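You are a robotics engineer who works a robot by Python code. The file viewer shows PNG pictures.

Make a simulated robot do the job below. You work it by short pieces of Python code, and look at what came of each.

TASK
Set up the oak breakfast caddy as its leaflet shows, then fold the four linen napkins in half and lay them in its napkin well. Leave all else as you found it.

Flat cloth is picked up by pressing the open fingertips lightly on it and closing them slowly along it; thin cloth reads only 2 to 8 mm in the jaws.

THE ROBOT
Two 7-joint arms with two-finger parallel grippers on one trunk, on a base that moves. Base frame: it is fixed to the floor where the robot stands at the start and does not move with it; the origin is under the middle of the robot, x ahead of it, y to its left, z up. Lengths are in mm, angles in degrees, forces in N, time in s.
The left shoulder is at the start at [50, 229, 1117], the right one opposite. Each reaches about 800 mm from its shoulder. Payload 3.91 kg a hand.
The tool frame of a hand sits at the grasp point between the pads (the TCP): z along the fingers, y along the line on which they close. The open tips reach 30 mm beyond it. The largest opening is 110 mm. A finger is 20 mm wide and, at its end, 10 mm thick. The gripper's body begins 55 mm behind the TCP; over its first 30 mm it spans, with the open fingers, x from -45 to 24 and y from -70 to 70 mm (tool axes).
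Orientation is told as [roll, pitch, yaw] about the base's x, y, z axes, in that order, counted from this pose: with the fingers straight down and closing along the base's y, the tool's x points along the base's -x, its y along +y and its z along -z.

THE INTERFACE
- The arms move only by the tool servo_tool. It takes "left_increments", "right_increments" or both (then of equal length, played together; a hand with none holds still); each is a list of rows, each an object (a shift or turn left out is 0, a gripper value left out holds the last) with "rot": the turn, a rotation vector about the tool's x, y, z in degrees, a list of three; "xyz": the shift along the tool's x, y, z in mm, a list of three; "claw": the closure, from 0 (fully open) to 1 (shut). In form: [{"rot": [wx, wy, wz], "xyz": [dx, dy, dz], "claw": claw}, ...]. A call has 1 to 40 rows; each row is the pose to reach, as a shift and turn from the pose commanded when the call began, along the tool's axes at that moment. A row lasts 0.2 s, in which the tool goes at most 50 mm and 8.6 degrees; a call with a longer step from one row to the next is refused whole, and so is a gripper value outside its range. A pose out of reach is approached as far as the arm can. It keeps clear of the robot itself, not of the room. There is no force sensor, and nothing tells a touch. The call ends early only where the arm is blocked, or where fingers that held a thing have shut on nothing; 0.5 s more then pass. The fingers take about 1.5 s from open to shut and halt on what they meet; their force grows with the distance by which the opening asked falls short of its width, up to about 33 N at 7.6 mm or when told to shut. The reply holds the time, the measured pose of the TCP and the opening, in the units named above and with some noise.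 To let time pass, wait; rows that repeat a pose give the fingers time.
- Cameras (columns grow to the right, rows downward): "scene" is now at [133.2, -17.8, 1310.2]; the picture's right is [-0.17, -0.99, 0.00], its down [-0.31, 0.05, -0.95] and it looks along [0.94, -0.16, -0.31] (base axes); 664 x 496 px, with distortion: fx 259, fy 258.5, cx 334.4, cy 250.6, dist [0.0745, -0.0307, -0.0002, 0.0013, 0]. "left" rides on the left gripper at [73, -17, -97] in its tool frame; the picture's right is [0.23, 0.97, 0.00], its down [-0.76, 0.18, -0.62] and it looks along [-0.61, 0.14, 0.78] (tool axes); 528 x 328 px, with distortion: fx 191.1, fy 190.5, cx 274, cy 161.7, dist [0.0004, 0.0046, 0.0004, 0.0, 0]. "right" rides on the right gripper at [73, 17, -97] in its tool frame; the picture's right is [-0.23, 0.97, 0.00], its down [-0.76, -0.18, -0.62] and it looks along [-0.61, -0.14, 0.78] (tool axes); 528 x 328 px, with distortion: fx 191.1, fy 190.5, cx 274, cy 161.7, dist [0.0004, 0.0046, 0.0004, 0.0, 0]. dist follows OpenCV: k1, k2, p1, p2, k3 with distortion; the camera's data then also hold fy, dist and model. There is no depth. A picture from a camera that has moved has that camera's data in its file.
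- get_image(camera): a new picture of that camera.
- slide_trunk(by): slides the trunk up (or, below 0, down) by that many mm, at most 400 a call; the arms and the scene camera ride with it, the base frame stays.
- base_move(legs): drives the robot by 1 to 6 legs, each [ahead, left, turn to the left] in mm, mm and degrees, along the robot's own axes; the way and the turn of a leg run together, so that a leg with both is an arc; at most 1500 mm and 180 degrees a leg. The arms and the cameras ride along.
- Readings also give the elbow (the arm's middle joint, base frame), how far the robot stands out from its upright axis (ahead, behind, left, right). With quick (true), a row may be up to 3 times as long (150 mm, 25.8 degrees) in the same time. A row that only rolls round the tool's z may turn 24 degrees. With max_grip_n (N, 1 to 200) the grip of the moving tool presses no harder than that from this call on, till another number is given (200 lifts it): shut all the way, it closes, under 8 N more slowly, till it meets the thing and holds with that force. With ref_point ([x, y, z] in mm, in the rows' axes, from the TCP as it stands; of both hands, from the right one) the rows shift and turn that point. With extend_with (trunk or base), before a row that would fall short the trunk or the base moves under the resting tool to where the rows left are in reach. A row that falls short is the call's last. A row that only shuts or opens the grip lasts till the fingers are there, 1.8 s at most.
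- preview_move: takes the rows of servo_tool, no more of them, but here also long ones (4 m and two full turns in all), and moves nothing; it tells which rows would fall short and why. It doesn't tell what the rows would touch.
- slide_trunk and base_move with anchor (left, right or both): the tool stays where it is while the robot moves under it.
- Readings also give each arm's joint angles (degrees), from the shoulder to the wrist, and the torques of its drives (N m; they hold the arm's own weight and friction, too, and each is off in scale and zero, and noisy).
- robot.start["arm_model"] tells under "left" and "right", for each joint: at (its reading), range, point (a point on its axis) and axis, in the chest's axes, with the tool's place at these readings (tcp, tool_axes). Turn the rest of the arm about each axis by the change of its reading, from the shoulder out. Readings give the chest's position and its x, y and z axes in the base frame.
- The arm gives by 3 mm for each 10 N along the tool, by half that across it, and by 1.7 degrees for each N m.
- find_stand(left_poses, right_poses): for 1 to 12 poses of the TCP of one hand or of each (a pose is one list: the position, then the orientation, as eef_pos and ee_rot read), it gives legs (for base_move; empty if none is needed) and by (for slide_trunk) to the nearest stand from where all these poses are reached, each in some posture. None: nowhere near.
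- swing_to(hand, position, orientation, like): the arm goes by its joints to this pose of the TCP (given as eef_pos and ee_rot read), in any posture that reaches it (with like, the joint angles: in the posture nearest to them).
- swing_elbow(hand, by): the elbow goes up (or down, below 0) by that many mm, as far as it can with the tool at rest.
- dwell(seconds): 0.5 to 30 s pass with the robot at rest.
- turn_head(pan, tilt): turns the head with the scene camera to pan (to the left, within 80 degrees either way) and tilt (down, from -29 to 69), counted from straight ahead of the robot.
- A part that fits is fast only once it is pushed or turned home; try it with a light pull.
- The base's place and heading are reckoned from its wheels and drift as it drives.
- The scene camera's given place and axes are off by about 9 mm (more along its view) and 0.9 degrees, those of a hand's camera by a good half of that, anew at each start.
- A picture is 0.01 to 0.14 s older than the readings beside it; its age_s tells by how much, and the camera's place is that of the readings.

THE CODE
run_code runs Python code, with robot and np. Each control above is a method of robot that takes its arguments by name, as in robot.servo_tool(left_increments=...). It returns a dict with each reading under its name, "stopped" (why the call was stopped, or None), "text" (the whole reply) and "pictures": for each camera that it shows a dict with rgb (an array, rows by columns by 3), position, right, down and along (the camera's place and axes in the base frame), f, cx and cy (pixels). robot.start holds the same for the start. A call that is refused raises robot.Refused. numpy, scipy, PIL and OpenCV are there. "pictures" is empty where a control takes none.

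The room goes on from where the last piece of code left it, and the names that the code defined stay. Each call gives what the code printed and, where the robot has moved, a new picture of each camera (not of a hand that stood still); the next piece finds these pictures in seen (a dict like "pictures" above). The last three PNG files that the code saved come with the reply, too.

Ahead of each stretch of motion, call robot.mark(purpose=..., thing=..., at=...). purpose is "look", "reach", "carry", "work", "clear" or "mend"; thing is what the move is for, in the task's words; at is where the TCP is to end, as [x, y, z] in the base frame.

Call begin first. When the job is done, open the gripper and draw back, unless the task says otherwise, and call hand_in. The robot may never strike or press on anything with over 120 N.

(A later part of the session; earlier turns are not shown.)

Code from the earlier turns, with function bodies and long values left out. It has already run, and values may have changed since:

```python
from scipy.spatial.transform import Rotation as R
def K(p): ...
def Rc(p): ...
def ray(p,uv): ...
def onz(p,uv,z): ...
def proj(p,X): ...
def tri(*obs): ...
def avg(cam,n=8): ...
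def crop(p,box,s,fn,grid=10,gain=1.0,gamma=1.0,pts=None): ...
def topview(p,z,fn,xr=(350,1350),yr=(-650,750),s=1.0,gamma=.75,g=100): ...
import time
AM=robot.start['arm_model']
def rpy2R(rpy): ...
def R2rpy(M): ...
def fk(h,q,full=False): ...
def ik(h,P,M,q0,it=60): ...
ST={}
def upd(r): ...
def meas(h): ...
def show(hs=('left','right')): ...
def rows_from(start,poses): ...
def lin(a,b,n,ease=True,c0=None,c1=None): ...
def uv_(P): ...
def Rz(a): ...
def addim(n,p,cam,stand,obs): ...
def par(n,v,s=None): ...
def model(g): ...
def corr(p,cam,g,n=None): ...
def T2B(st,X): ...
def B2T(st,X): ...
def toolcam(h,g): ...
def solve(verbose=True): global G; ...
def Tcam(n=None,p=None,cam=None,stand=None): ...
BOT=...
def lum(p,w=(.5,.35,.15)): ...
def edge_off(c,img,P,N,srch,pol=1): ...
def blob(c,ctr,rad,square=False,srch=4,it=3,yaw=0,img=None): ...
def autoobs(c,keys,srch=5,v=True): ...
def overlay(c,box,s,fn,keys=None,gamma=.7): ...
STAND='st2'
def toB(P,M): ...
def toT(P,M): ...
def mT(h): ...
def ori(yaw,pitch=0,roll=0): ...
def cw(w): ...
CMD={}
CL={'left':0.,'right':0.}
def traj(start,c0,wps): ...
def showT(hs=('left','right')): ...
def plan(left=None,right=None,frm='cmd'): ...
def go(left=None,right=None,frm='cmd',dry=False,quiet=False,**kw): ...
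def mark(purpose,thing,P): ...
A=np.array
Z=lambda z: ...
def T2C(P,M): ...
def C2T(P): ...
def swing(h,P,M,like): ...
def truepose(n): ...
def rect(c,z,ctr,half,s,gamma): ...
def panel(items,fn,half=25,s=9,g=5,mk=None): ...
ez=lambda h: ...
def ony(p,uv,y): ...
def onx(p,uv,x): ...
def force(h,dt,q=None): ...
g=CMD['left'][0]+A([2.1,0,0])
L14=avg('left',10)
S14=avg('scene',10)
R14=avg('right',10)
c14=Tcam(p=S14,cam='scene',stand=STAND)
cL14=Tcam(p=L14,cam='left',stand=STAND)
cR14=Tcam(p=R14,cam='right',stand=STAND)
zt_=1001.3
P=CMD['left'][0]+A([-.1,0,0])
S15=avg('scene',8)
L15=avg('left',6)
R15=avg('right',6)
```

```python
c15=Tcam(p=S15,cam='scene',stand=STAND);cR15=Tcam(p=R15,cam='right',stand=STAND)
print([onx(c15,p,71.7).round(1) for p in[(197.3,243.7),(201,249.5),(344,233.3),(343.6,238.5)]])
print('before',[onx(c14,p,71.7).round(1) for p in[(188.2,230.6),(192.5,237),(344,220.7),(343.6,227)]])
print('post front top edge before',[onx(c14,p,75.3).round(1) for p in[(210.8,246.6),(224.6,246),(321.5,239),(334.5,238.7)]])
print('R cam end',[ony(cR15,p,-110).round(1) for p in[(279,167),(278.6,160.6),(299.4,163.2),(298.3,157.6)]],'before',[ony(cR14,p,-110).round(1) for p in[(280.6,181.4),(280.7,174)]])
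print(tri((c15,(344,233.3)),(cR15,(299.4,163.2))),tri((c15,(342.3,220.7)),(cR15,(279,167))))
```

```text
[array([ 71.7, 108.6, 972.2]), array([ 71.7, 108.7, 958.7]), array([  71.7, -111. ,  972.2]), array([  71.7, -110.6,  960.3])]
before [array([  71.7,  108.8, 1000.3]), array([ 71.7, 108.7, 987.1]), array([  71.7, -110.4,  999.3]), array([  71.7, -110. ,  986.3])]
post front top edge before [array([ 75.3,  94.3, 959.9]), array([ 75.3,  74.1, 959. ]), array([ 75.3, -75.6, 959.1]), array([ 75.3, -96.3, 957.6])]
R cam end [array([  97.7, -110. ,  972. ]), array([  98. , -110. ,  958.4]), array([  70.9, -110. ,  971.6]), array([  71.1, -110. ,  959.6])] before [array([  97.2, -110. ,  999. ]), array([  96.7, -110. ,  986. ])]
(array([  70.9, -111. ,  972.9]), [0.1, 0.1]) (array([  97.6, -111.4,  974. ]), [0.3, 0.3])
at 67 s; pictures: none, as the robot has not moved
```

```python
Ph,Mh=mT('right');print(Ph)
crop(S15,(365,0,575,230),5,'a.png',gamma=.55)
def tool_on_y(c,uv,P,M,y):
    o,d=ray(c,uv);o=M.T@(o-P);d=M.T@d;return (o+d*(y-o[1])/d[1]).round(0)
crop(S15,(120,20,300,250),5,'b.png',gamma=.55)
```

```text
[  83.35397153 -200.04090193 1065.1       ]
at 67 s; pictures: a.png, b.png
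```

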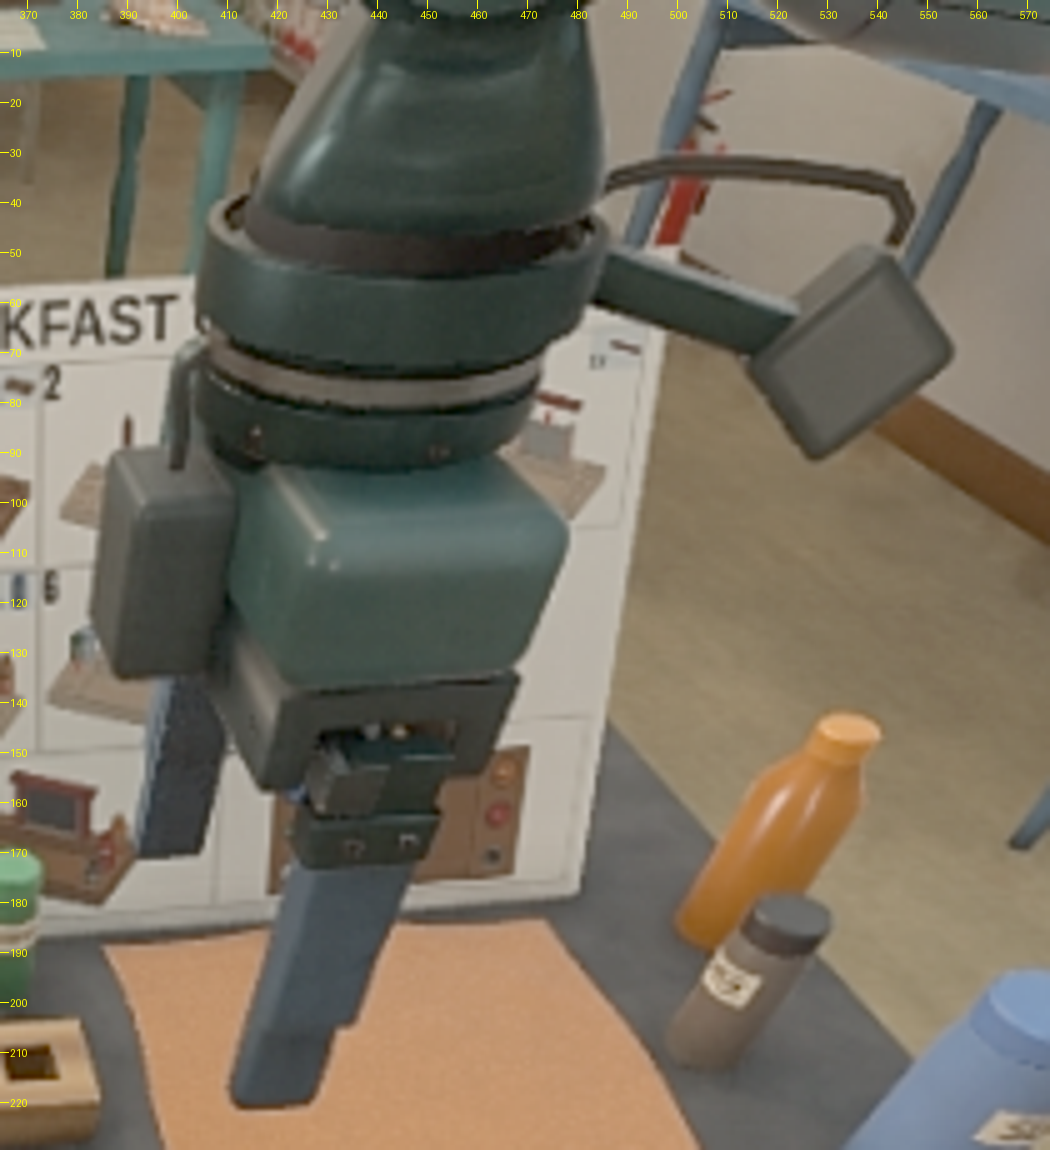

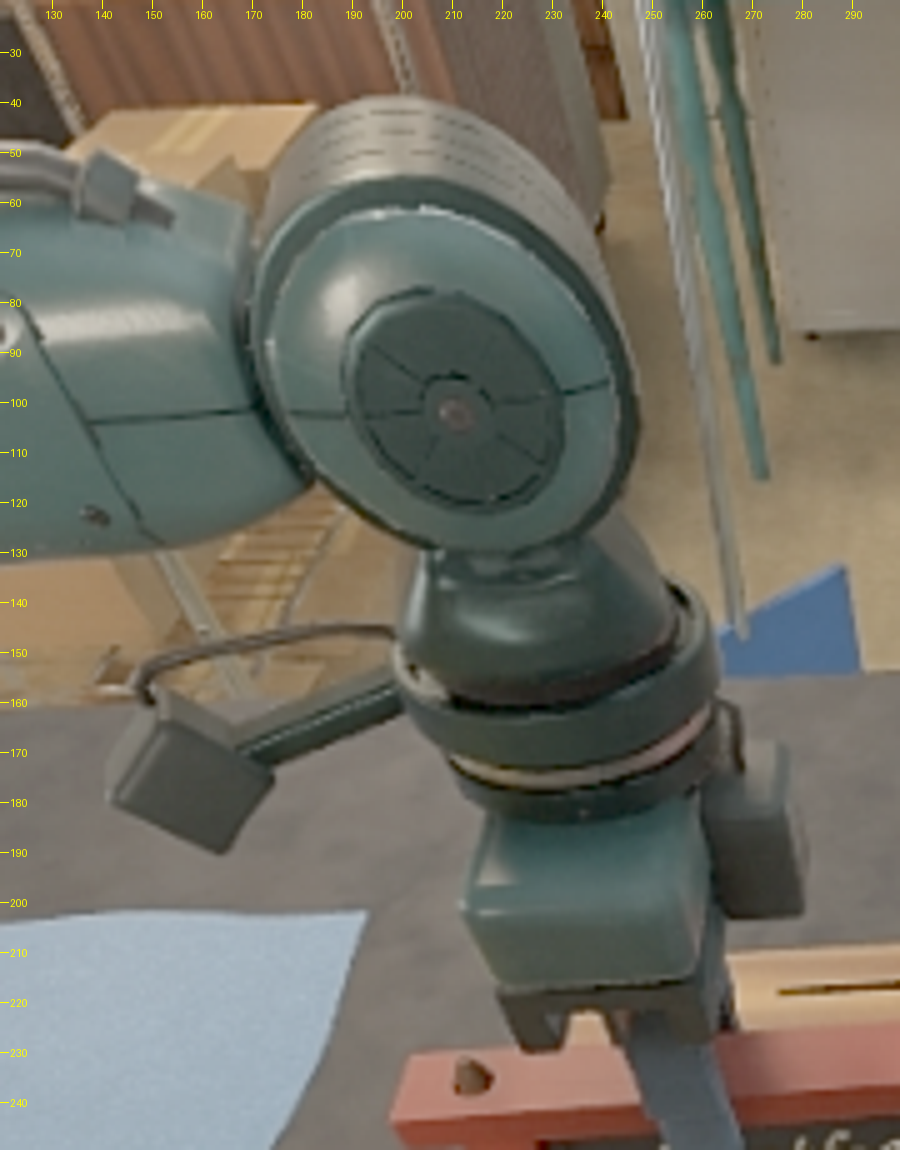

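```python
print('cam box',[tool_on_y(c15,p,Ph,Mh,35) for p in[(527.5,92),(555.5,70),(542,50),(513.5,72)]])
print('side box',[tool_on_y(c15,p,Ph,Mh,15) for p in[(387,135),(389,103),(406,135)]])
print('housing',[tool_on_y(c15,p,Ph,Mh,63) for p in[(416,157),(461,154),(422,137),(468,133),(478,107),(426,110)]])
print('wrist',[tool_on_y(c15,p,Ph,Mh,10) for p in[(403,62),(482,58),(404,82),(471,80)]])
Pl,Ml=mT('left');print('L cam box',[tool_on_y(c15,p,Pl,Ml,-35) for p in[(163.5,190.5),(141,179.5),(151,163),(174.5,175)]],'wrist',[tool_on_y(c15,p,Pl,Ml,-20) for p in[(170,85),(247,105)]])
print('orange profile',[onx(c15,p,361).round() for p in[(534.5,145),(530,151),(524,160)]])
```

```text
cam box [array([  72.,   35., -100.]), array([  88.,   35., -117.]), array([  67.,   35., -132.]), array([  51.,   35., -117.])]
side box [array([-45.,  15., -60.]), array([-48.,  15., -91.]), array([-24.,  15., -58.])]
housing [array([-28.,  63., -61.]), array([ 16.,  63., -61.]), array([-27.,  63., -81.]), array([ 14.,  63., -81.]), array([  14.,   63., -103.]), array([ -30.,   63., -103.])]
wrist [array([ -40.,   10., -122.]), array([  32.,   10., -121.]), array([ -35.,   10., -107.]), array([  29.,   10., -105.])]
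L cam box [array([  77.,  -35., -100.]), array([  91.,  -35., -115.]), array([  72.,  -35., -133.]), array([  56.,  -35., -119.])] wrist [array([  27.,  -20., -196.]), array([ -33.,  -20., -178.])]
orange profile [array([ 361., -604.,  922.]), array([ 361., -602.,  907.]), array([ 361., -601.,  883.])]
at 67 s; pictures: none, as the robot has not moved
```

```python
def boxpts(lo,hi,st=9):
    g=[np.linspace(a,b,max(2,int(np.ceil((b-a)/st))+1)) for a,b in zip(lo,hi)]
    P=np.stack(np.meshgrid(*g,indexing='ij'),-1).reshape(-1,3)
    return P[((P==A(lo))|(P==A(hi))).any(1)]
_HP={}
def handpts(h,w):
    k=(h,round(w))
    if k not in _HP:
        s=1 if h=='right' else -1
        F=np.vstack([boxpts([-10,w/2,0.],[10,w/2+10,30.]),boxpts([-10,w/2,-55.],[10,w/2+14,0.])]);F=np.vstack([F,F*[1,-1,1]])
        a=np.linspace(0,2*np.pi,20,endpoint=False)
        B=np.vstack([boxpts([-28.,-70,-105],[24.,70,-55]),boxpts([-48.,-25,-95],[-24.,25,-55]),boxpts([52.,-5,-138],[96.,42,-94])*[1,s,1]]+[np.c_[40*np.cos(a),40*np.sin(a),0*a+z] for z in(-110,-130,-150,-170,-190,-215)])
        _HP[k]=(F,B)
    return _HP[k]
ZT=801.4;ZC=843.6
OB={'caddy':('box',A([-110,-225,790.]),A([110,225,ZC])),'board':('box',A([74,-97,840.]),A([98,97,960.])),'rail':('box',A([71,-111,958.]),A([101,111,973.])),
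 'dowL':('cyl',A([86,88.]),5,960,981),'dowR':('cyl',A([86,-88.]),5,960,981),'rack':('box',A([241,-232,790.]),A([304,130,830.])),'leaf':('leaf',),'table':('box',A([-150,-650,775.]),A([650,650,ZT]))}
for k,(u,v,z,d) in BOT.items(): OB[k]=('cyl',A([u,v]),d/2,ZT,z)
def sdf(o,P):
    if o[0]=='box':
        q=np.maximum(o[1]-P,P-o[2]);return np.linalg.norm(np.maximum(q,0),axis=1)+np.minimum(q.max(1),0)
    if o[0]=='cyl':
        q=np.c_[np.linalg.norm(P[:,:2]-o[1],axis=1)-o[2],np.maximum(o[3]-P[:,2],P[:,2]-o[4])];return np.linalg.norm(np.maximum(q,0),axis=1)+np.minimum(q.max(1),0)
    a=np.arctan2(146,266);d=P-A([403,0,ZT]);n=d[:,0]*np.cos(a)-d[:,2]*np.sin(a);t=d[:,0]*np.sin(a)+d[:,2]*np.cos(a)
    q=np.c_[np.maximum(-n,n-100),np.maximum(-548-P[:,1],P[:,1]+118),np.maximum(-t,t-305)];return np.linalg.norm(np.maximum(q,0),axis=1)+np.minimum(q.max(1),0)
def clear(h,P,M,w,skip=(),q=None,ob=None,fskip=()):
    ob=OB if ob is None else ob;F,B=handpts(h,w);F=F@M.T+P;B=B@M.T+P;best=(1e9,'')
    if q is not None:
        pts=C2T(fk(h,q,True)[2]);s=np.linspace(0,1,12)[:,None];fa=pts[3]*(1-s)+pts[5]*s;rad=62-17*s[:,0]
    for k,o in ob.items():
        best=min(best,(sdf(o,B).min(),k+'/body'))
        if k not in skip and k not in fskip: best=min(best,(sdf(o,F).min(),k+'/finger'))
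        if q is not None: best=min(best,((sdf(o,fa)-rad).min(),k+'/arm'))
    return round(float(best[0]),1),best[1]
def tor(psi,th): return Rz(psi)@rpy2R([0,-th,0])
def ikT(h,P,M,q0=None):
    q,e=ik(h,*T2C(P,M),A([100,25,-95,85,100,-80,0.]) if q0 is None else q0,80)
    lo,hi=A(AM[h]['range']).T;return q,e,float(np.minimum(q-lo,hi-q).min())
HOLE={'orange':A([72,-184.1]),'blue':A([72,184.1]),'red':A([0,-184.1]),'green':A([0,184.1]),'pepper':A([-72,-184.1]),'salt':A([-72,184.1])}
GZ={'orange':868,'blue':889,'red':878,'green':858,'pepper':866,'salt':864}  # grip height on the body
ORDER=['orange','blue','red','green','pepper','salt']
def scene_for(k,placed):
    ob=dict(OB)
    for j in ORDER[:ORDER.index(k)+(1 if placed else 0)]: ob[j]=('cyl',HOLE[j],BOT[j][3]/2,809,BOT[j][2]+7.6)
    return ob
def evalg(k,placed,psi,th,dz=10,h='right'):
    M=tor(psi,th);c=np.r_[HOLE[k],GZ[k]+7.6] if placed else A([BOT[k][0],BOT[k][1],GZ[k]]);P=c-M[:,2]*dz
    q,e,m=ikT(h,P,M)
    if e>1: return None
    cl=clear(h,P,M,BOT[k][3]+24,skip=(k,),q=q,ob=scene_for(k,placed))
    q2,e2,m2=ikT(h,P+Z(90),M,q)
    if e2>1: return None
    return cl,round(min(m,m2)),q.round().astype(int).tolist()
print('shoulder',C2T(A([50,-229,0.])))
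for k in ORDER:
    print('==',k)
    for th in(0,15,25,35,45):
        out=[]
        for placed in(0,1):
            c=[(psi,evalg(k,placed,psi,th)) for psi in range(-60,91,15)]
            out.append(' '.join('%d:%d/%d'%(p,e[0][0],e[1]) for p,e in c if e and e[0][0]>3))
        print(th,'pick',out[0],'| place',out[1])
```

```text
shoulder [[-266.83177767 -307.73859902 1116.9421    ]]
== orange
0 pick  | place -60:6/29 -45:7/29 0:3/29 30:8/29 45:11/29 60:11/29 75:11/29 90:11/28
15 pick  | place 0:3/19 15:8/18 30:8/18 45:8/19 60:8/21 75:8/23 90:8/26
25 pick  | place 0:6/12 15:7/11 30:7/11 45:7/13 60:7/16 75:7/20 90:7/25
35 pick -60:8/15 -45:8/33 -30:8/39 -15:8/38 0:8/29 | place -15:4/10 0:8/6 15:8/4 30:8/4 45:8/7 60:8/12 75:8/17 90:8/24
45 pick -60:11/34 -45:10/42 -15:5/48 15:9/25 | place -15:10/6 0:10/1 45:10/3 60:10/9 75:10/16 90:10/24
== blue
0 pick -60:21/21 -45:28/21 -30:38/21 -15:40/20 0:40/20 15:40/20 30:40/20 45:40/20 60:32/20 75:24/19 90:20/19 | place 
15 pick -60:17/25 -45:19/28 -30:21/30 -15:30/32 0:35/33 15:35/33 30:33/32 45:25/29 60:19/26 75:17/22 90:19/18 | place 
25 pick -60:13/26 -45:11/32 -30:11/37 -15:18/41 0:24/43 15:23/43 30:21/41 45:13/36 60:11/29 75:11/22 90:19/15 | place 
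35 pick -60:9/26 -15:6/39 0:12/43 15:9/45 30:10/48 90:17/11 | place 
45 pick -60:8/25 90:17/6 | place 
== red
0 pick -60:17/18 -45:17/18 -30:17/18 -15:17/17 0:17/17 15:17/17 30:17/17 45:17/17 60:17/17 75:17/17 90:17/17 | place -60:7/14 -45:17/14 -30:17/14 -15:17/14 0:17/14 15:17/14 30:17/14 45:17/14 60:7/14 90:3/14
15 pick -60:13/21 -45:13/25 -30:13/27 -15:13/30 0:13/31 15:13/31 30:13/30 45:13/28 60:13/25 75:13/21 90:13/17 | place -60:6/9 -45:13/12 -30:13/9 -15:13/7 0:13/5 15:13/4 30:13/4 45:13/5 60:6/6 75:3/8
25 pick -60:13/23 -45:13/29 -30:13/30 -15:13/32 0:13/35 15:13/40 30:13/39 45:13/35 60:13/29 75:13/23 90:13/16 | place -60:4/3 -45:11/11 -30:13/6 -15:13/2 60:4/1 75:4/5
35 pick -60:14/24 -45:14/23 -30:14/23 -15:14/26 0:14/30 15:14/37 30:14/42 45:14/41 60:14/33 75:14/24 90:14/14 | place -45:9/8 -30:14/4 75:4/2 90:3/8
45 pick -60:16/19 -45:16/17 -30:16/17 -15:16/21 0:16/27 15:16/34 30:16/37 45:16/26 60:16/21 75:16/22 90:16/11 | place -45:8/2 -30:16/3
== green
0 pick  | place 
15 pick -30:24/21 -15:31/26 0:34/29 15:31/31 30:24/31 45:19/24 | place 
25 pick -45:19/20 -30:23/27 -15:30/33 0:34/37 15:30/40 30:23/41 45:19/40 60:17/31 | place 
35 pick -45:19/21 -30:23/30 -15:29/36 0:34/42 15:29/45 30:23/48 45:19/47 60:18/41 75:17/13 | place 
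45 pick -45:20/21 -30:24/31 -15:30/39 0:35/43 15:30/46 30:24/50 45:20/52 60:18/46 75:16/18 | place 
== pepper
0 pick -60:43/25 -45:43/25 -30:43/25 -15:43/25 0:43/24 15:43/24 30:43/24 45:43/24 60:43/24 75:43/24 90:43/23 | place -60:5/2 -45:5/2 -30:5/2 -15:5/2 0:6/2 15:5/2 30:5/2 45:5/2 60:5/2 75:5/2 90:5/2
15 pick -60:40/32 -45:40/35 -30:40/37 -15:40/39 0:40/39 15:40/38 30:40/36 45:40/33 60:40/28 75:40/23 90:40/12 | place 
25 pick -60:38/34 -45:38/39 -30:38/41 -15:38/43 0:38/46 15:38/49 30:38/45 45:38/39 60:38/31 75:38/18 | place 
35 pick -60:38/34 -45:38/39 -30:38/41 -15:38/43 0:38/45 15:38/50 30:38/51 45:38/42 60:38/33 | place 
45 pick -60:38/32 -45:38/39 -30:38/41 -15:38/43 0:38/45 15:38/50 30:38/40 45:38/31 60:38/30 | place 
== salt
0 pick -60:42/15 -45:42/15 -30:42/15 -15:42/15 0:42/15 15:42/16 30:42/16 45:42/16 60:42/16 75:42/16 90:42/16 | place 
15 pick -60:40/19 -45:40/22 -30:40/23 -15:40/24 0:40/26 15:40/29 30:40/29 45:40/27 60:40/25 75:40/21 90:40/18 | place 
25 pick -60:38/15 -45:38/15 -30:38/16 -15:38/18 0:38/22 15:38/27 30:38/32 45:38/35 60:38/30 75:38/24 90:38/18 | place 75:5/2 90:5/3
35 pick -60:38/9 -45:38/8 -30:38/10 -15:38/13 0:38/19 15:38/24 30:38/27 45:38/32 60:38/34 75:38/25 90:38/17 | place 60:5/1 75:5/5 90:5/8
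45 pick -60:38/4 -45:38/3 -30:38/5 -15:38/10 0:38/17 15:38/19 30:38/24 45:38/29 60:38/26 75:38/24 90:38/15 | place 60:6/4 75:6/10 90:6/13
at 67 s; pictures: none, as the robot has not moved
```

```python
VST=[None]
_T2C,_C2T=T2C,C2T
def T2C(P,M):
    if VST[0] is None: return _T2C(P,M)
    u,v,z,a=VST[0];return Rz(a).T@(P-A([u,v,z])),Rz(a).T@M
def C2T(P):
    if VST[0] is None: return _C2T(P)
    u,v,z,a=VST[0];return np.atleast_2d(P)@Rz(a).T+A([u,v,z])
def chestclear(h,q,w=60):
    p,m,pts,_=fk(h,q,True);F,B=handpts(h,w);B=B@m.T+p
    s=np.linspace(0,1,12)[:,None];fa=pts[3]*(1-s)+pts[5]*s;rad=62-17*s[:,0]
    def d(P):
        r=np.hypot(P[:,0]/185,P[:,1]/175);dh=(r-1)*180;dz=np.maximum(-240-P[:,2],P[:,2]-110)
        qq=np.c_[dh,dz];return np.linalg.norm(np.maximum(qq,0),axis=1)+np.minimum(qq.max(1),0)
    return round(float(min(d(B).min(),(d(fa)-rad).min())))
GZ.update(orange=872,blue=897,red=884,green=862,pepper=870,salt=868)
def best(k,h,ths=(0,15,25,35),dz=12,psis=range(-90,121,15),placeds=(0,1)):
    res=[]
    for th in ths:
        b=[]
        for placed in placeds:
            c=[]
            for psi in psis:
                e=evalg(k,placed,psi,th,dz,h)
                if e:
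                    cc=chestclear(h,A(e[2]));c.append((round(min(e[0][0],e[1]*1.5,cc)),psi,e[0],e[1],cc))
            b.append(max(c) if c else None)
        res.append((th,b))
    return res
t0=time.time()
for stand in[(-316,70,1117,0),(-345,90,1150,0)]:
    VST[0]=stand;print('STAND',stand)
    for k in ORDER[1:]:
        for th,b in best(k,'right',ths=(0,15,30),psis=range(-75,106,15)):
            if all(b): print(k,th,b)
VST[0]=None;print(time.time()-t0)
```

```text
STAND (-316, 70, 1117, 0)
blue 0 [(30, -30, (40.5, 'red/finger'), 20, 301), (27, 105, (29.6, 'dowL/body'), 18, 128)]
blue 15 [(43, 15, (43.3, 'red/body'), 29, 314), (20, 75, (19.6, 'rail/body'), 28, 127)]
blue 30 [(25, 15, (24.7, 'red/body'), 42, 317), (16, -15, (27.5, 'rail/body'), 11, 74)]
red 0 [(25, 105, (25.0, 'red/body'), 17, 317), (14, -30, (25.0, 'red/body'), 9, 125)]
red 15 [(21, 75, (21.3, 'red/body'), 14, 316), (7, 60, (6.7, 'orange/finger'), 5, 151)]
red 30 [(21, 60, (20.7, 'red/body'), 14, 315), (5, 75, (4.6, 'orange/finger'), 9, 169)]
green 15 [(41, 0, (40.6, 'table/finger'), 40, 238), (6, 90, (6.0, 'blue/finger'), 27, 69)]
green 30 [(40, 0, (40.0, 'table/finger'), 45, 263), (5, 75, (5.4, 'caddy/finger'), 25, 51)]
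pepper 30 [(44, 0, (43.6, 'pepper/body'), 39, 306), (2, 90, (8.5, 'red/body'), 1, 141)]
salt 0 [(24, 105, (48.6, 'table/finger'), 16, 313), (14, 90, (14.0, 'caddy/finger'), 14, 14)]
salt 15 [(44, 0, (46.4, 'salt/body'), 29, 306), (11, 105, (12.0, 'caddy/finger'), 24, 11)]
salt 30 [(44, 30, (43.9, 'salt/body'), 33, 306), (8, 105, (11.4, 'caddy/finger'), 22, 8)]
STAND (-345, 90, 1150, 0)
blue 15 [(38, 0, (42.2, 'red/body'), 25, 304), (24, -30, (26.3, 'rail/body'), 16, 121)]
blue 30 [(25, 15, (24.7, 'red/body'), 32, 311), (22, -15, (27.5, 'rail/body'), 15, 92)]
red 0 [(25, 105, (25.0, 'red/body'), 24, 311), (22, 30, (25.0, 'red/body'), 15, 184)]
red 15 [(21, 45, (21.3, 'red/body'), 26, 312), (14, 45, (14.7, 'orange/finger'), 9, 190)]
red 30 [(21, 30, (20.7, 'red/body'), 25, 317), (8, 45, (11.4, 'orange/finger'), 5, 185)]
green 30 [(40, 0, (40.0, 'table/finger'), 46, 249), (5, 75, (5.4, 'caddy/finger'), 27, 74)]
pepper 30 [(36, -30, (43.6, 'pepper/body'), 24, 288), (8, 90, (8.5, 'red/body'), 8, 171)]
salt 0 [(34, 105, (48.6, 'table/finger'), 23, 317), (14, 90, (14.0, 'caddy/finger'), 18, 29)]
salt 15 [(46, 30, (46.4, 'salt/body'), 31, 315), (12, 105, (12.0, 'caddy/finger'), 29, 33)]
salt 30 [(44, 30, (43.9, 'salt/body'), 29, 314), (11, 105, (11.4, 'caddy/finger'), 23, 28)]
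7.918700933456421
at 67 s; pictures: none, as the robot has not moved
```

```python
SHZ={'orange':893,'red':900}
def botobs(k,xy,z0):
    top=BOT[k][2]+z0-ZT
    if k in SHZ: return {k:('cyl',A(xy),BOT[k][3]/2,z0,SHZ[k]+z0-ZT),k+'_cap':('cyl',A(xy),14,z0,top)}
    return {k:('cyl',A(xy),BOT[k][3]/2,z0,top)}
for k in BOT: OB.update(botobs(k,BOT[k][:2],ZT))
def check(h,wps,skip=(),held=None,ob=None,start=None,c0=None,q0=None,v=True,fskip=()):
    ob={k:o for k,o in (OB if ob is None else ob).items() if not(held and k.startswith(held[0]))}
    st=start or CMD[h];tr=traj(st,CL[h] if c0 is None else c0,wps);q=A(ST[h+'_joint angles']) if q0 is None else q0;out=[];prev=st
    for i,(P,M,c) in enumerate(tr):
        q,e,m=ikT(h,P,M,q);w=held[2] if held else 110*(1-c);cl=clear(h,P,M,w,skip=skip,q=q,ob=ob,fskip=fskip);hb=None
        if held:
            Q=held[1]@M.T+P;hb=min((round(float(sdf(o,Q).min())),k) for k,o in ob.items())
        out.append((i+1,round(np.linalg.norm(P-prev[0])),round(np.degrees(R.from_matrix(M@prev[1].T).magnitude()),1),cl,hb,'ik%.0f m%.0f ch%d'%(e,m,chestclear(h,q))));prev=(P,M)
    if v:
        for o in out: print(o)
    return tr[-1][:2],q
def heldpts(k,P,M):
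    u,v,z,d=BOT[k];a=np.linspace(0,2*np.pi,16,endpoint=False)
    Q=np.vstack([np.c_[u+d/2*np.cos(a),v+d/2*np.sin(a),0*a+zz] for zz in np.arange(ZT+.6,min(z,890),12)]);return (k,(Q-P)@M,d)
k='orange';Mo=tor(-18,35);Po=A([BOT[k][0],BOT[k][1],874])-Mo[:,2]*10
w1=[(A([200,-430,1045]),tor(25,18),None,9),(Po-Mo[:,2]*75+Z(25),Mo,cw(84),8),(Po-Mo[:,2]*50+Z(8),None,cw(80),2)]
e,q=check('right',w1)
e,q=check('right',[(Po,None,None,4)],start=e,c0=cw(80),q0=q,skip=(k,))
Mp=tor(50,35);Pp=np.r_[HOLE[k],874+7.6]-Mp[:,2]*10
w2=[(Po+Z(60),None,None,3),(A([250,-440,1000]),tor(5,35),None,6),(Pp+A([0,-30,85]),Mp,None,8),(Pp+Z(55),None,None,3),(Pp,None,None,4)]
e,q=check('right',w2,start=e,q0=q,held=heldpts(k,Po,Mo))
```

```text
(1, 16, np.float64(4.4), (111.9, 'rail/finger'), None, 'ik0 m20 ch166')
(2, 23, np.float64(6.1), (121.1, 'rail/finger'), None, 'ik0 m21 ch182')
(3, 28, np.float64(7.4), (133.2, 'rail/finger'), None, 'ik0 m22 ch203')
(4, 31, np.float64(8.3), (150.3, 'rail/finger'), None, 'ik0 m24 ch228')
(5, 33, np.float64(8.8), (170.6, 'rail/finger'), None, 'ik0 m25 ch254')
(6, 34, np.float64(8.9), (194.1, 'rail/finger'), None, 'ik0 m27 ch279')
(7, 33, np.float64(8.6), (171.1, 'blue/finger'), None, 'ik0 m29 ch292')
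(8, 32, np.float64(7.9), (148.7, 'blue/finger'), None, 'ik0 m31 ch300')
(9, 28, np.float64(6.9), (132.2, 'blue/finger'), None, 'ik0 m33 ch304')
(10, 28, np.float64(6.7), (119.9, 'blue/finger'), None, 'ik0 m35 ch306')
(11, 30, np.float64(7.4), (110.3, 'blue/finger'), None, 'ik0 m39 ch306')
(12, 31, np.float64(7.7), (104.9, 'blue/finger'), None, 'ik0 m42 ch307')
(13, 31, np.float64(7.4), (99.6, 'pepper/finger'), None, 'ik0 m47 ch307')
(14, 29, np.float64(6.7), (83.3, 'orange_cap/finger'), None, 'ik0 m46 ch306')
(15, 26, np.float64(5.4), (68.7, 'orange_cap/finger'), None, 'ik0 m45 ch305')
(16, 22, np.float64(3.6), (56.4, 'orange_cap/finger'), None, 'ik0 m44 ch303')
(17, 18, np.float64(1.3), (44.5, 'orange_cap/finger'), None, 'ik0 m44 ch301')
(18, 23, np.float64(0.0), (30.4, 'orange_cap/finger'), None, 'ik0 m44 ch299')
(19, 18, np.float64(0.0), (24.6, 'orange/finger'), None, 'ik0 m44 ch298')
(1, 12, np.float64(0.0), (26.1, 'orange_cap/finger'), None, 'ik0 m44 ch296')
(2, 18, np.float64(0.0), (26.0, 'orange_cap/finger'), None, 'ik0 m45 ch292')
(3, 17, np.float64(0.0), (26.0, 'orange_cap/finger'), None, 'ik0 m43 ch287')
(4, 10, np.float64(0.0), (18.8, 'orange_cap/body'), None, 'ik0 m39 ch284')
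(1, 17, np.float64(0.0), (36.5, 'pepper/body'), (17, 'table'), 'ik0 m40 ch285')
(2, 24, np.float64(0.0), (49.7, 'blue/body'), (41, 'table'), 'ik0 m41 ch287')
(3, 20, np.float64(0.0), (63.8, 'blue/body'), (61, 'table'), 'ik0 m42 ch287')
(4, 17, np.float64(1.1), (73.1, 'blue/body'), (62, 'pepper'), 'ik0 m46 ch290')
(5, 29, np.float64(2.9), (82.8, 'blue/body'), (40, 'pepper'), 'ik0 m45 ch296')
(6, 38, np.float64(4.2), (76.0, 'pepper/finger'), (21, 'pepper'), 'ik0 m44 ch301')
(7, 43, np.float64(4.9), (75.5, 'pepper/finger'), (26, 'pepper'), 'ik0 m44 ch304')
(8, 43, np.float64(5.1), (84.5, 'pepper/finger'), (47, 'pepper'), 'ik0 m45 ch307')
(9, 38, np.float64(4.8), (100.3, 'pepper/finger'), (75, 'pepper'), 'ik0 m45 ch306')
(10, 37, np.float64(5.4), (121.9, 'pepper/finger'), (106, 'pepper'), 'ik0 m40 ch299')
(11, 42, np.float64(6.7), (148.0, 'blue/body'), (116, 'table'), 'ik0 m33 ch285')
(12, 44, np.float64(7.4), (160.1, 'caddy/finger'), (114, 'table'), 'ik0 m26 ch258')
(13, 44, np.float64(7.5), (133.5, 'caddy/finger'), (99, 'caddy'), 'ik0 m20 ch229')
(14, 41, np.float64(6.9), (118.6, 'caddy/finger'), (74, 'caddy'), 'ik0 m15 ch196')
(15, 36, np.float64(5.7), (106.0, 'rail/finger'), (61, 'caddy'), 'ik0 m11 ch168')
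(16, 28, np.float64(3.9), (83.8, 'rail/finger'), (56, 'caddy'), 'ik0 m9 ch147')
(17, 19, np.float64(1.4), (67.9, 'rail/finger'), (51, 'caddy'), 'ik0 m8 ch135')
(18, 16, np.float64(0.0), (55.1, 'rail/finger'), (43, 'caddy'), 'ik0 m8 ch128')
(19, 16, np.float64(0.0), (47.7, 'rail/finger'), (33, 'caddy'), 'ik0 m8 ch123')
(20, 13, np.float64(0.0), (49.9, 'rail/finger'), (21, 'caddy'), 'ik0 m8 ch120')
(21, 14, np.float64(0.0), (52.9, 'board/finger'), (7, 'caddy'), 'ik0 m9 ch120')
(22, 17, np.float64(0.0), (39.7, 'caddy/finger'), (-10, 'caddy'), 'ik0 m9 ch120')
(23, 15, np.float64(0.0), (24.6, 'caddy/finger'), (-25, 'caddy'), 'ik0 m10 ch120')
(24, 9, np.float64(0.0), (15.9, 'caddy/finger'), (-22, 'caddy'), 'ik0 m10 ch120')
at 67 s; pictures: none, as the robot has not moved
```

```python
Mo=tor(-10,35);Po=A([BOT[k][0],BOT[k][1],874])-Mo[:,2]*10
w1=[(A([200,-430,1045]),tor(30,18),None,10),(Po-Mo[:,2]*75+Z(25),Mo,cw(84),8),(Po-Mo[:,2]*50+Z(8),None,cw(80),2)]
P=CMD['left'][0]
wl=[(A([P[0],P[1],982]),None,None,2),(None,None,cw(56),2),(A([P[0],P[1],1040]),None,None,3),(A([40,280,1070]),ori(-90),cw(70),10)]
mark('reach','orange bottle',Po)
r=go(left=wl,right=w1)
R16=avg('right',8);S16=avg('scene',8)
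cR16=Tcam(p=R16,cam='right',stand=STAND)
def cylpts(xy,r,zs,n=24):
    a=np.linspace(0,2*np.pi,n,endpoint=False);return np.vstack([np.c_[xy[0]+r*np.cos(a),xy[1]+r*np.sin(a),0*a+z] for z in zs])
crop(cR16,(150,0,400,230),5,'a.png',gamma=.7,pts=proj(cR16,np.vstack([cylpts(BOT[k],23,[ZT,885]),cylpts(BOT[k],12,[921])])))
```

```text
t 72.0 stopped None chest z 1116.5
left [  39.8  279.7 1070.1] [  0.2   0.  -90.1] w 70.4 err [-0.2 -0.3  0.1] [-0.  -0.2 -0.1] 
   q [112.3, 78.0, -86.5, 115.8, 105.8, -110.4, -49.0] tq [6.76, -3.13, 5.05, -1.12, -0.14, -0.03, 0.1]
right [ 327.7 -597.3  930.7] [ -0.  -34.8  -9.9] w 79.2 err [ 0.7  0.4 -0.4] [0.  0.2 0.1] 
   q [91.6, 55.9, -99.7, 55.9, 88.6, -49.3, 12.0] tq [15.18, -0.42, 3.3, -0.65, -0.22, 0.58, 0.06]
at 72 s; pictures: scene, right, left, a.png
```

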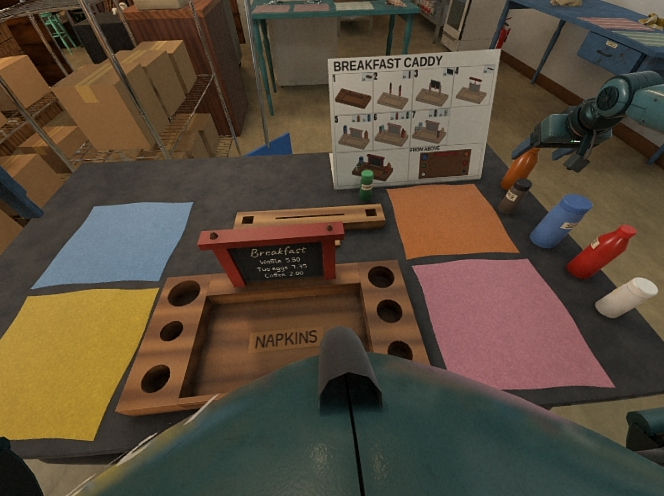

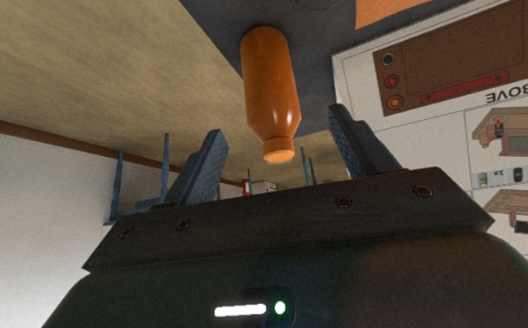

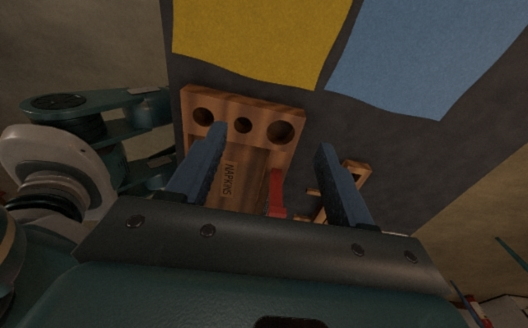

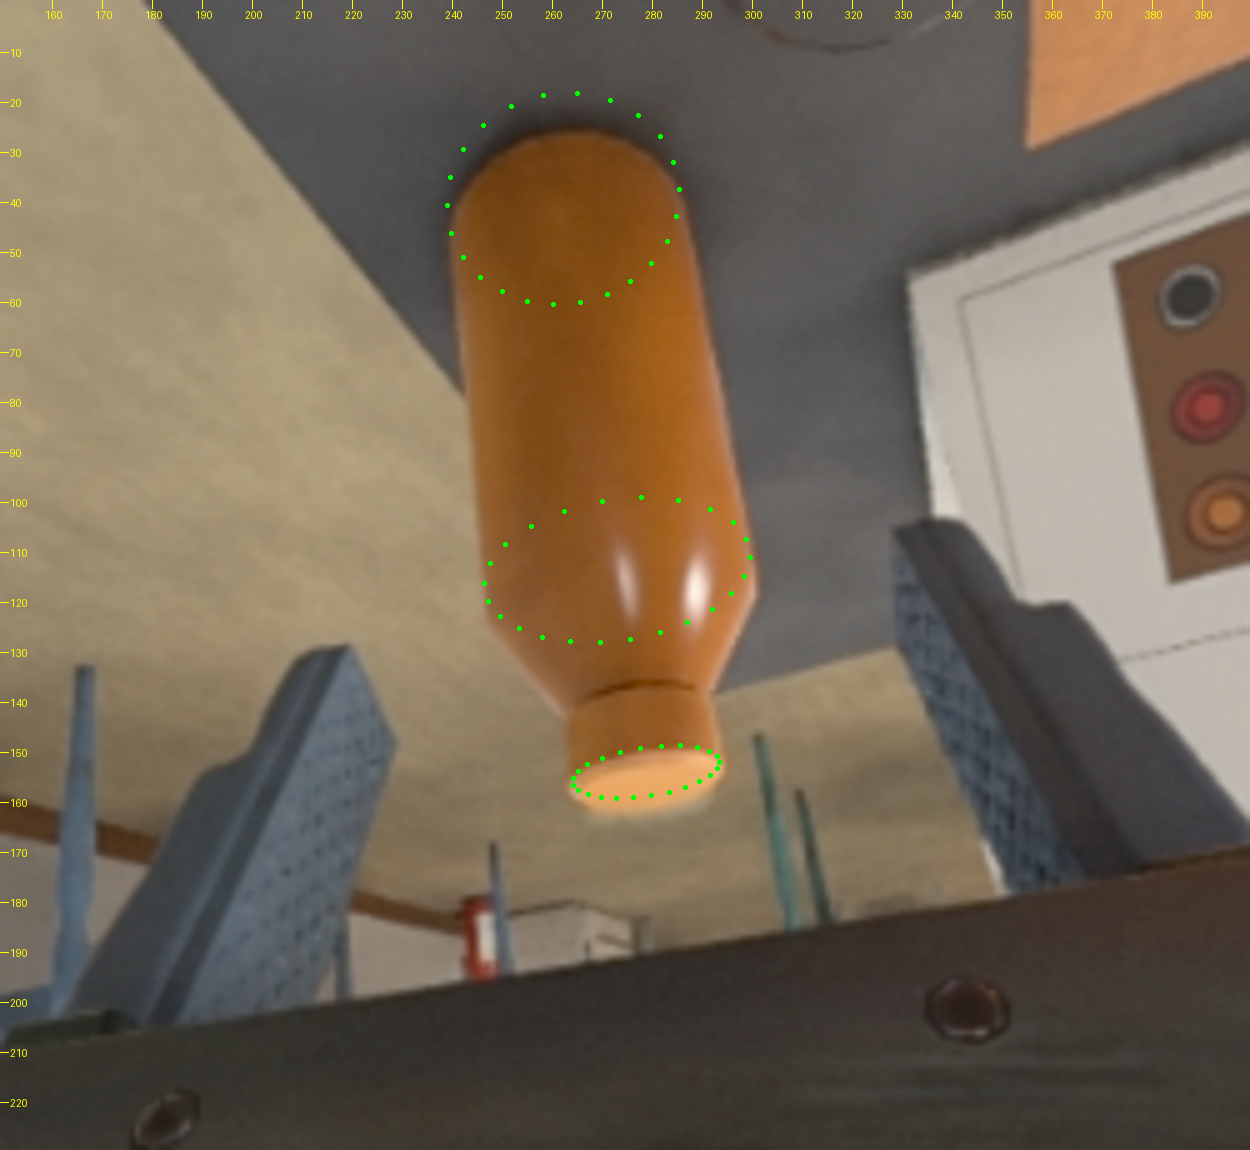

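```python
print(tri((cR16,(278.7,155.7)),(c15,(534.5,145.8))),onz(cR16,(264,25.3),ZT),onz(cR16,(278.7,155.7),921),cR16['position'].round())
b=onz(cR16,(264,25.3),ZT);d=b-cR16['position'];d[2]=0;d/=np.linalg.norm(d);cc=b+d*22.5;print('from foot',cc)
ctr=.5*(cc[:2]+tri((cR16,(278.7,155.7)),(c15,(534.5,145.8)))[0][:2]);print(ctr)
BOT[k]=(ctr[0],ctr[1],922,46);OB.update(botobs(k,ctr,ZT))
Po=A([ctr[0],ctr[1],873])-Mo[:,2]*10
e,q=check('right',[(Po,None,cw(64),4)],skip=(k,))
```

```text
(array([ 358.9, -603.1,  922.1]), [0.8, 0.8]) [ 346.33892325 -595.57968107  801.4       ] [ 364.31681119 -604.99505102  921.        ] [ 220. -562.  971.]
from foot [ 368.05968889 -601.4498037   801.4       ]
[ 363.47984445 -602.27490185]
(1, 12, np.float64(0.0), (22.9, 'orange_cap/finger'), None, 'ik0 m47 ch297')
(2, 18, np.float64(0.0), (21.1, 'orange_cap/finger'), None, 'ik0 m46 ch293')
(3, 18, np.float64(0.0), (19.7, 'orange_cap/finger'), None, 'ik0 m40 ch288')
(4, 10, np.float64(0.0), (17.0, 'orange_cap/body'), None, 'ik0 m36 ch284')
at 72 s; pictures: none, as the robot has not moved
```

```python
ctr=A([365,-602.7]);BOT[k]=(ctr[0],ctr[1],922,46);Po=A([ctr[0],ctr[1],873])-Mo[:,2]*10
mark('reach','orange bottle',Po)
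r=go(right=[(Po,None,cw(64),4),(None,None,1,1)],max_grip_n=12)
Mp=tor(55,35);Pp=np.r_[HOLE[k],873+7.6]-Mp[:,2]*10
w2=[(Po+Z(60),None,None,3),(A([265,-440,1010]),tor(10,35),None,6),(Pp+A([0,-30,85]),Mp,None,8),(Pp+Z(48),None,None,3)]
if 40<ST['right_gripper_width']<50:
    mark('carry','orange bottle',Pp)
    r=go(right=w2)
R17=avg('right',8);S17=avg('scene',8)
cR17=Tcam(p=R17,cam='right',stand=STAND);c17=Tcam(p=S17,cam='scene',stand=STAND)
crop(cR17,(150,0,400,230),5,'a.png',gamma=.7,pts=proj(cR17,np.vstack([cylpts(HOLE[k],23,[857]),cylpts(HOLE[k],25,[ZC])])))
crop(c17,(330,200,450,320),9,'b.png',gamma=.7,pts=proj(c17,np.vstack([cylpts(HOLE[k],23,[857]),cylpts(HOLE[k],25,[ZC])])))
```

```text
t 75.2 stopped None chest z 1120.2
right [ 359.2 -601.8  881. ] [ -0.  -35.   -9.9] w 47.6 err [-0.2 -0.1 -0.2] [-0.   0.   0.1] 
   q [83.3, 45.1, -97.1, 36.5, 96.3, -44.2, 0.7] tq [15.79, -0.36, 2.57, -0.59, 0.21, 0.63, 0.0]
t 79.5 stopped None chest z 1117.7
right [  68.6 -187.9  936.9] [ -0.1 -35.1  55. ] w 47.6 err [-0.1  0.9  0.1] [ 0.  -0.1 -0.1] 
   q [97.6, 57.6, -104.1, 134.3, 71.6, -49.6, 28.0] tq [10.77, -0.49, 4.07, -0.56, -0.33, 0.96, 0.02]
at 80 s; pictures: scene, right, a.png, b.png
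```

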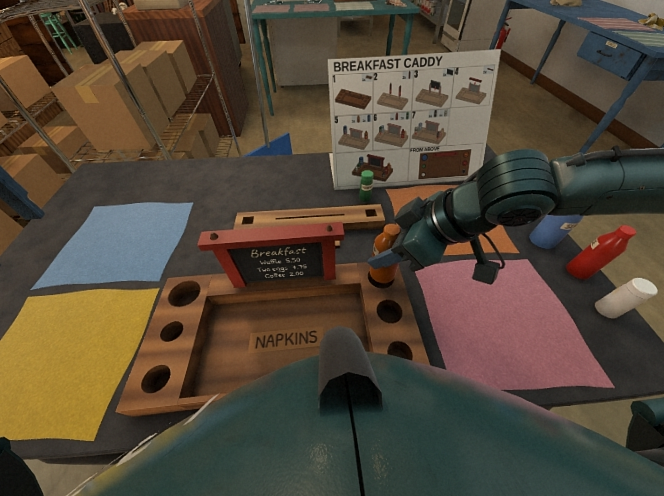

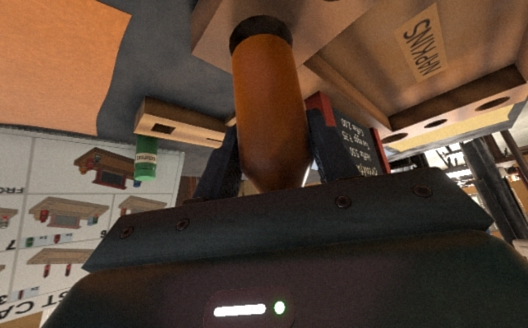

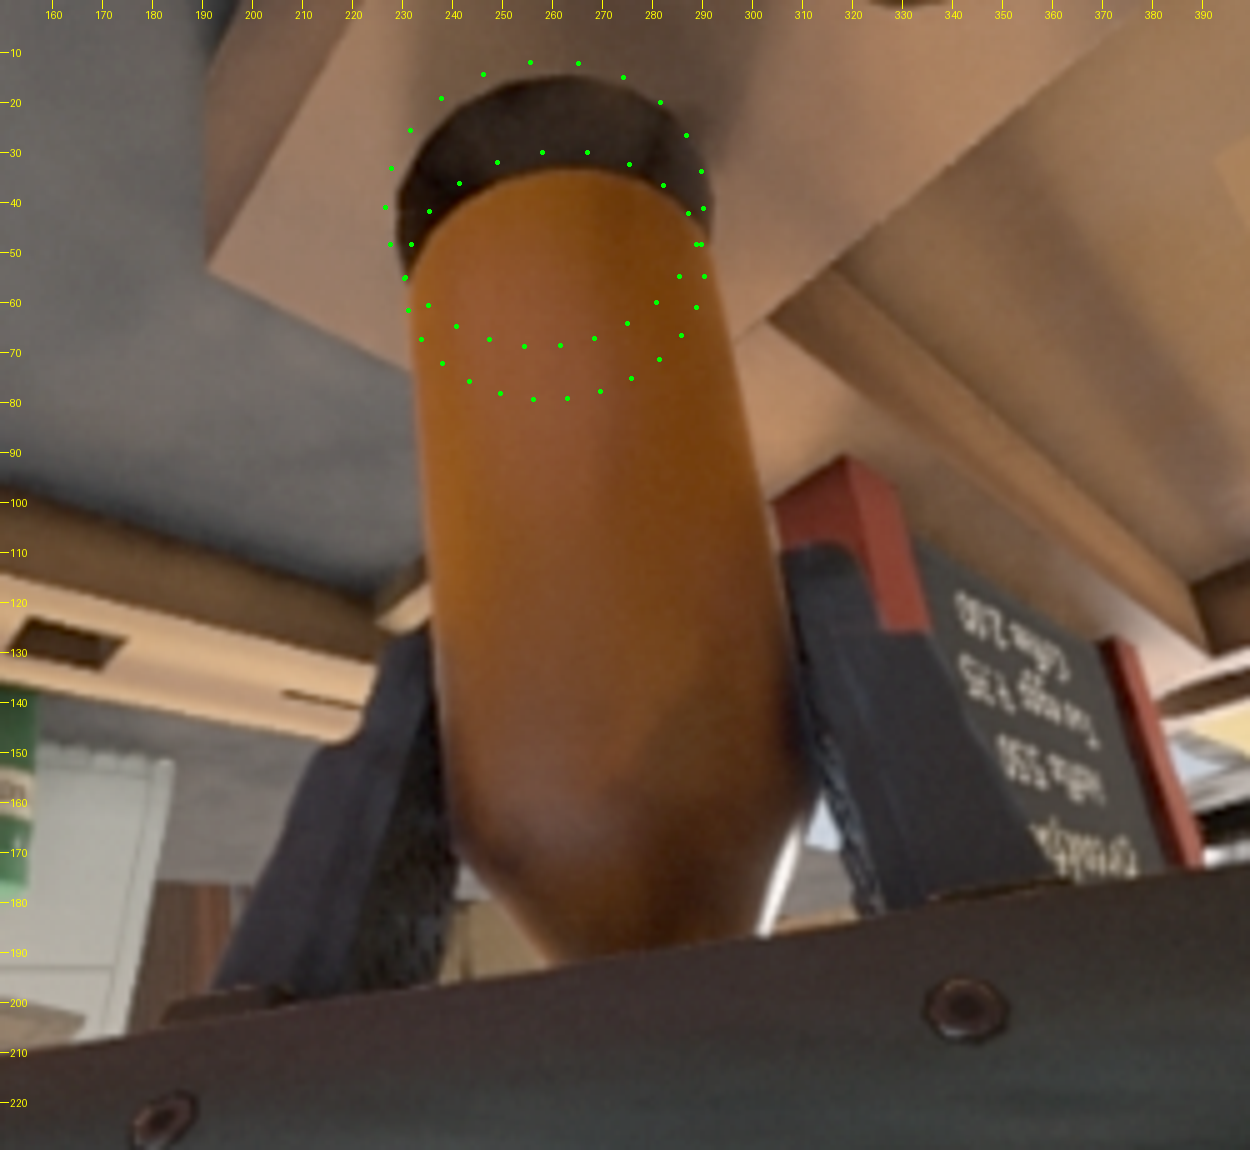

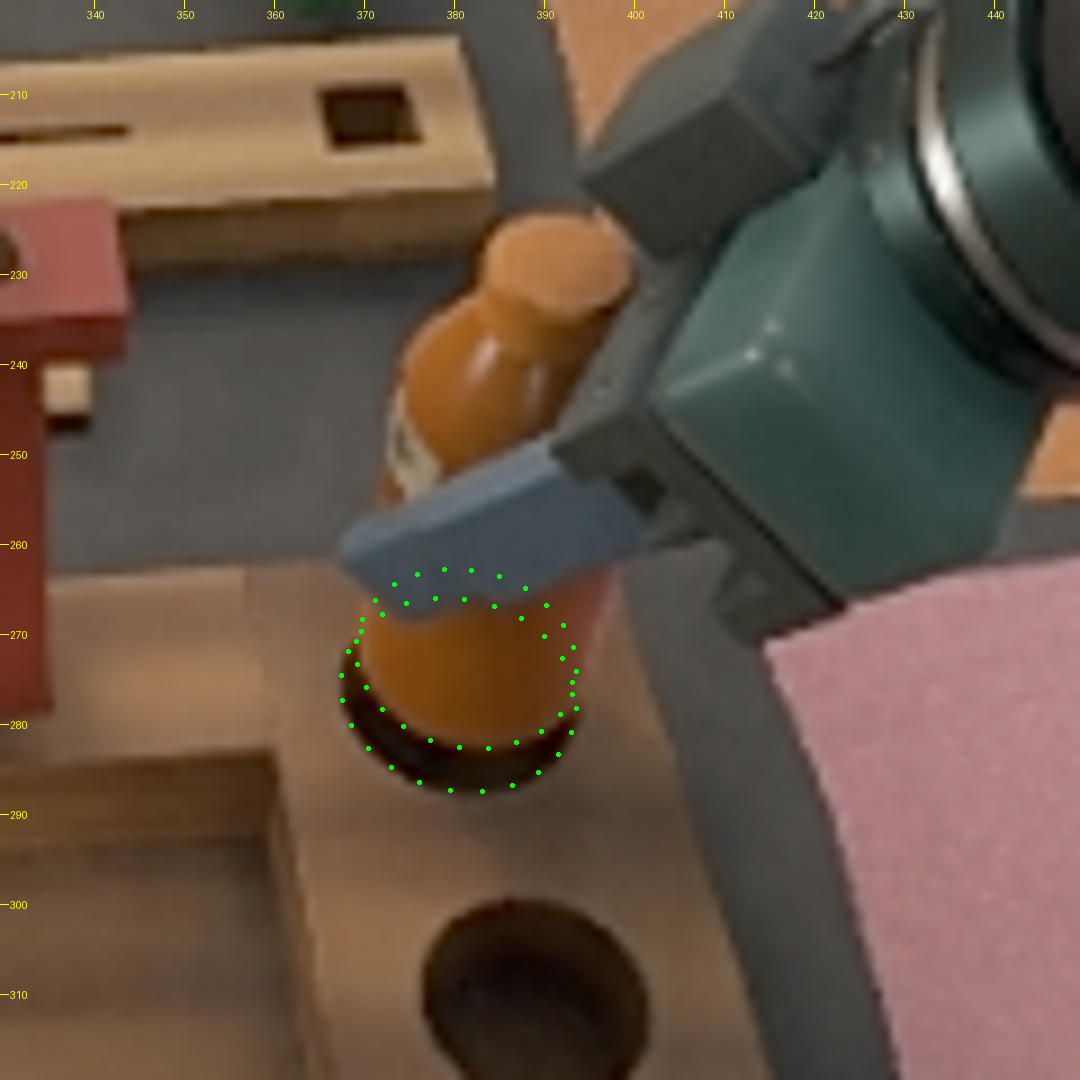

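```python
def seat(h,name,zs,d=(0,0),enter=20):
    P=CMD[h][0]+A([d[0],d[1],0]);mark('carry',name,A([P[0],P[1],zs]))
    r=go(**{h:[(P+Z(-4),None,None,1),(P+Z(-enter),None,None,3)]},quiet=True);e=ez(h);print('entry give',round(e,1))
    if e>2.2: showT([h]);return False
    r=go(**{h:[(A([P[0],P[1],zs-1.5]),None,None,4)]});return True
seat('right','orange bottle',Pp[2],(0,0),22)
```

```text
entry give -0.3
t 82.0 stopped None chest z 1117.7
right [  69.2 -188.3  889.1] [ -0.4 -35.2  55.1] w 47.6 err [0.5 0.5 1.8] [-0.  -0.4 -0.1] 
   q [90.0, 56.6, -106.8, 132.4, 60.9, -46.0, 30.4] tq [8.46, -0.28, 2.76, 0.86, -0.01, 0.49, 0.1]
at 82 s; pictures: scene, right
```

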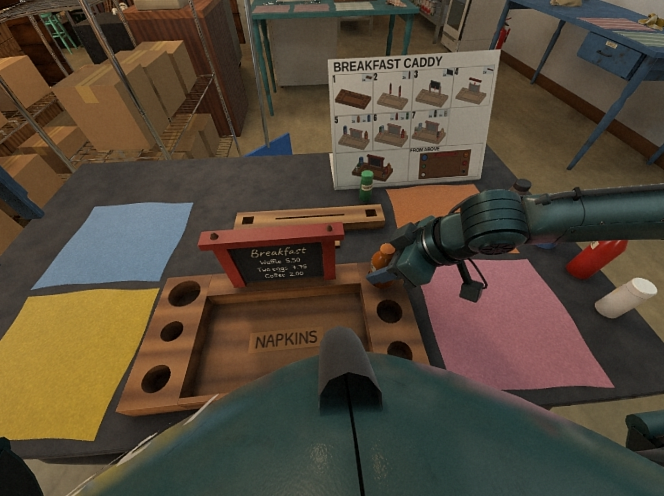

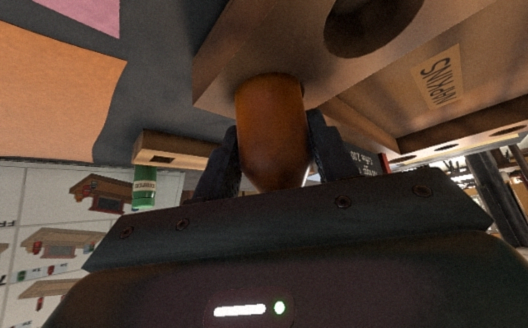

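```python
def placed(k): 
    OB.update(botobs(k,HOLE[k],809))
placed('orange')
def worst(h,wps,**kw):
    import io,contextlib
    f=io.StringIO()
    with contextlib.redirect_stdout(f): res=check(h,wps,**kw)
    rows=[eval(l,{'np':np}) for l in f.getvalue().strip().split('\n')]
    print('clear',min((r[3],r[0]) for r in rows),'held',min((r[4],r[0]) for r in rows) if rows[0][4] else None,'step',max(r[1] for r in rows),max(r[2] for r in rows),
      'ik',max(int(r[5].split()[0][2:]) for r in rows),'margin',min(int(r[5].split()[1][1:]) for r in rows),'chest',min(int(r[5].split()[2][2:]) for r in rows))
    return res
k='blue';Mb=tor(55,0);Pb=A([BOT[k][0],BOT[k][1],910])
P=CMD['right'][0]+Z(1.5)
w0=[(P,None,cw(70),2),(P-Mp[:,2]*35+Z(55),None,None,3)]
w1=[(A([110,-400,1015]),tor(55,14),cw(80),6),(Pb+Z(75),Mb,None,6),(Pb+Z(46),None,None,2)]
CL['right']=cw(48)
worst('right',w0+w1)
mark('reach','blue sugar jar',Pb)
r=go(right=w0+w1)
def look(h,pts,fn='a.png',box=(150,0,400,230),n=8,s=5):
    p=avg(h,n);c=Tcam(p=p,cam=h,stand=STAND);crop(c,box,s,fn,gamma=.5 if h=='left' else .7,pts=None if pts is None else proj(c,pts));return c
c=look('right',cylpts(BOT[k],25,[ZT,913.5]))
```

```text
clear ((6.5, 'orange/finger'), 1) held None step 42 4.7 ik 0 margin 7 chest 122
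t 86.7 stopped None chest z 1117.4
right [ 166.1 -578.7  955.9] [ 0.1  0.1 55.3] w 80.9 err [ 0.7  0.1 -0.1] [-0.   0.1  0.3] 
   q [103.4, 67.6, -103.9, 74.1, 95.3, -90.1, -49.8] tq [11.95, -2.36, 3.91, -0.81, -0.12, 0.06, 0.0]
at 87 s; pictures: scene, right, a.png
```

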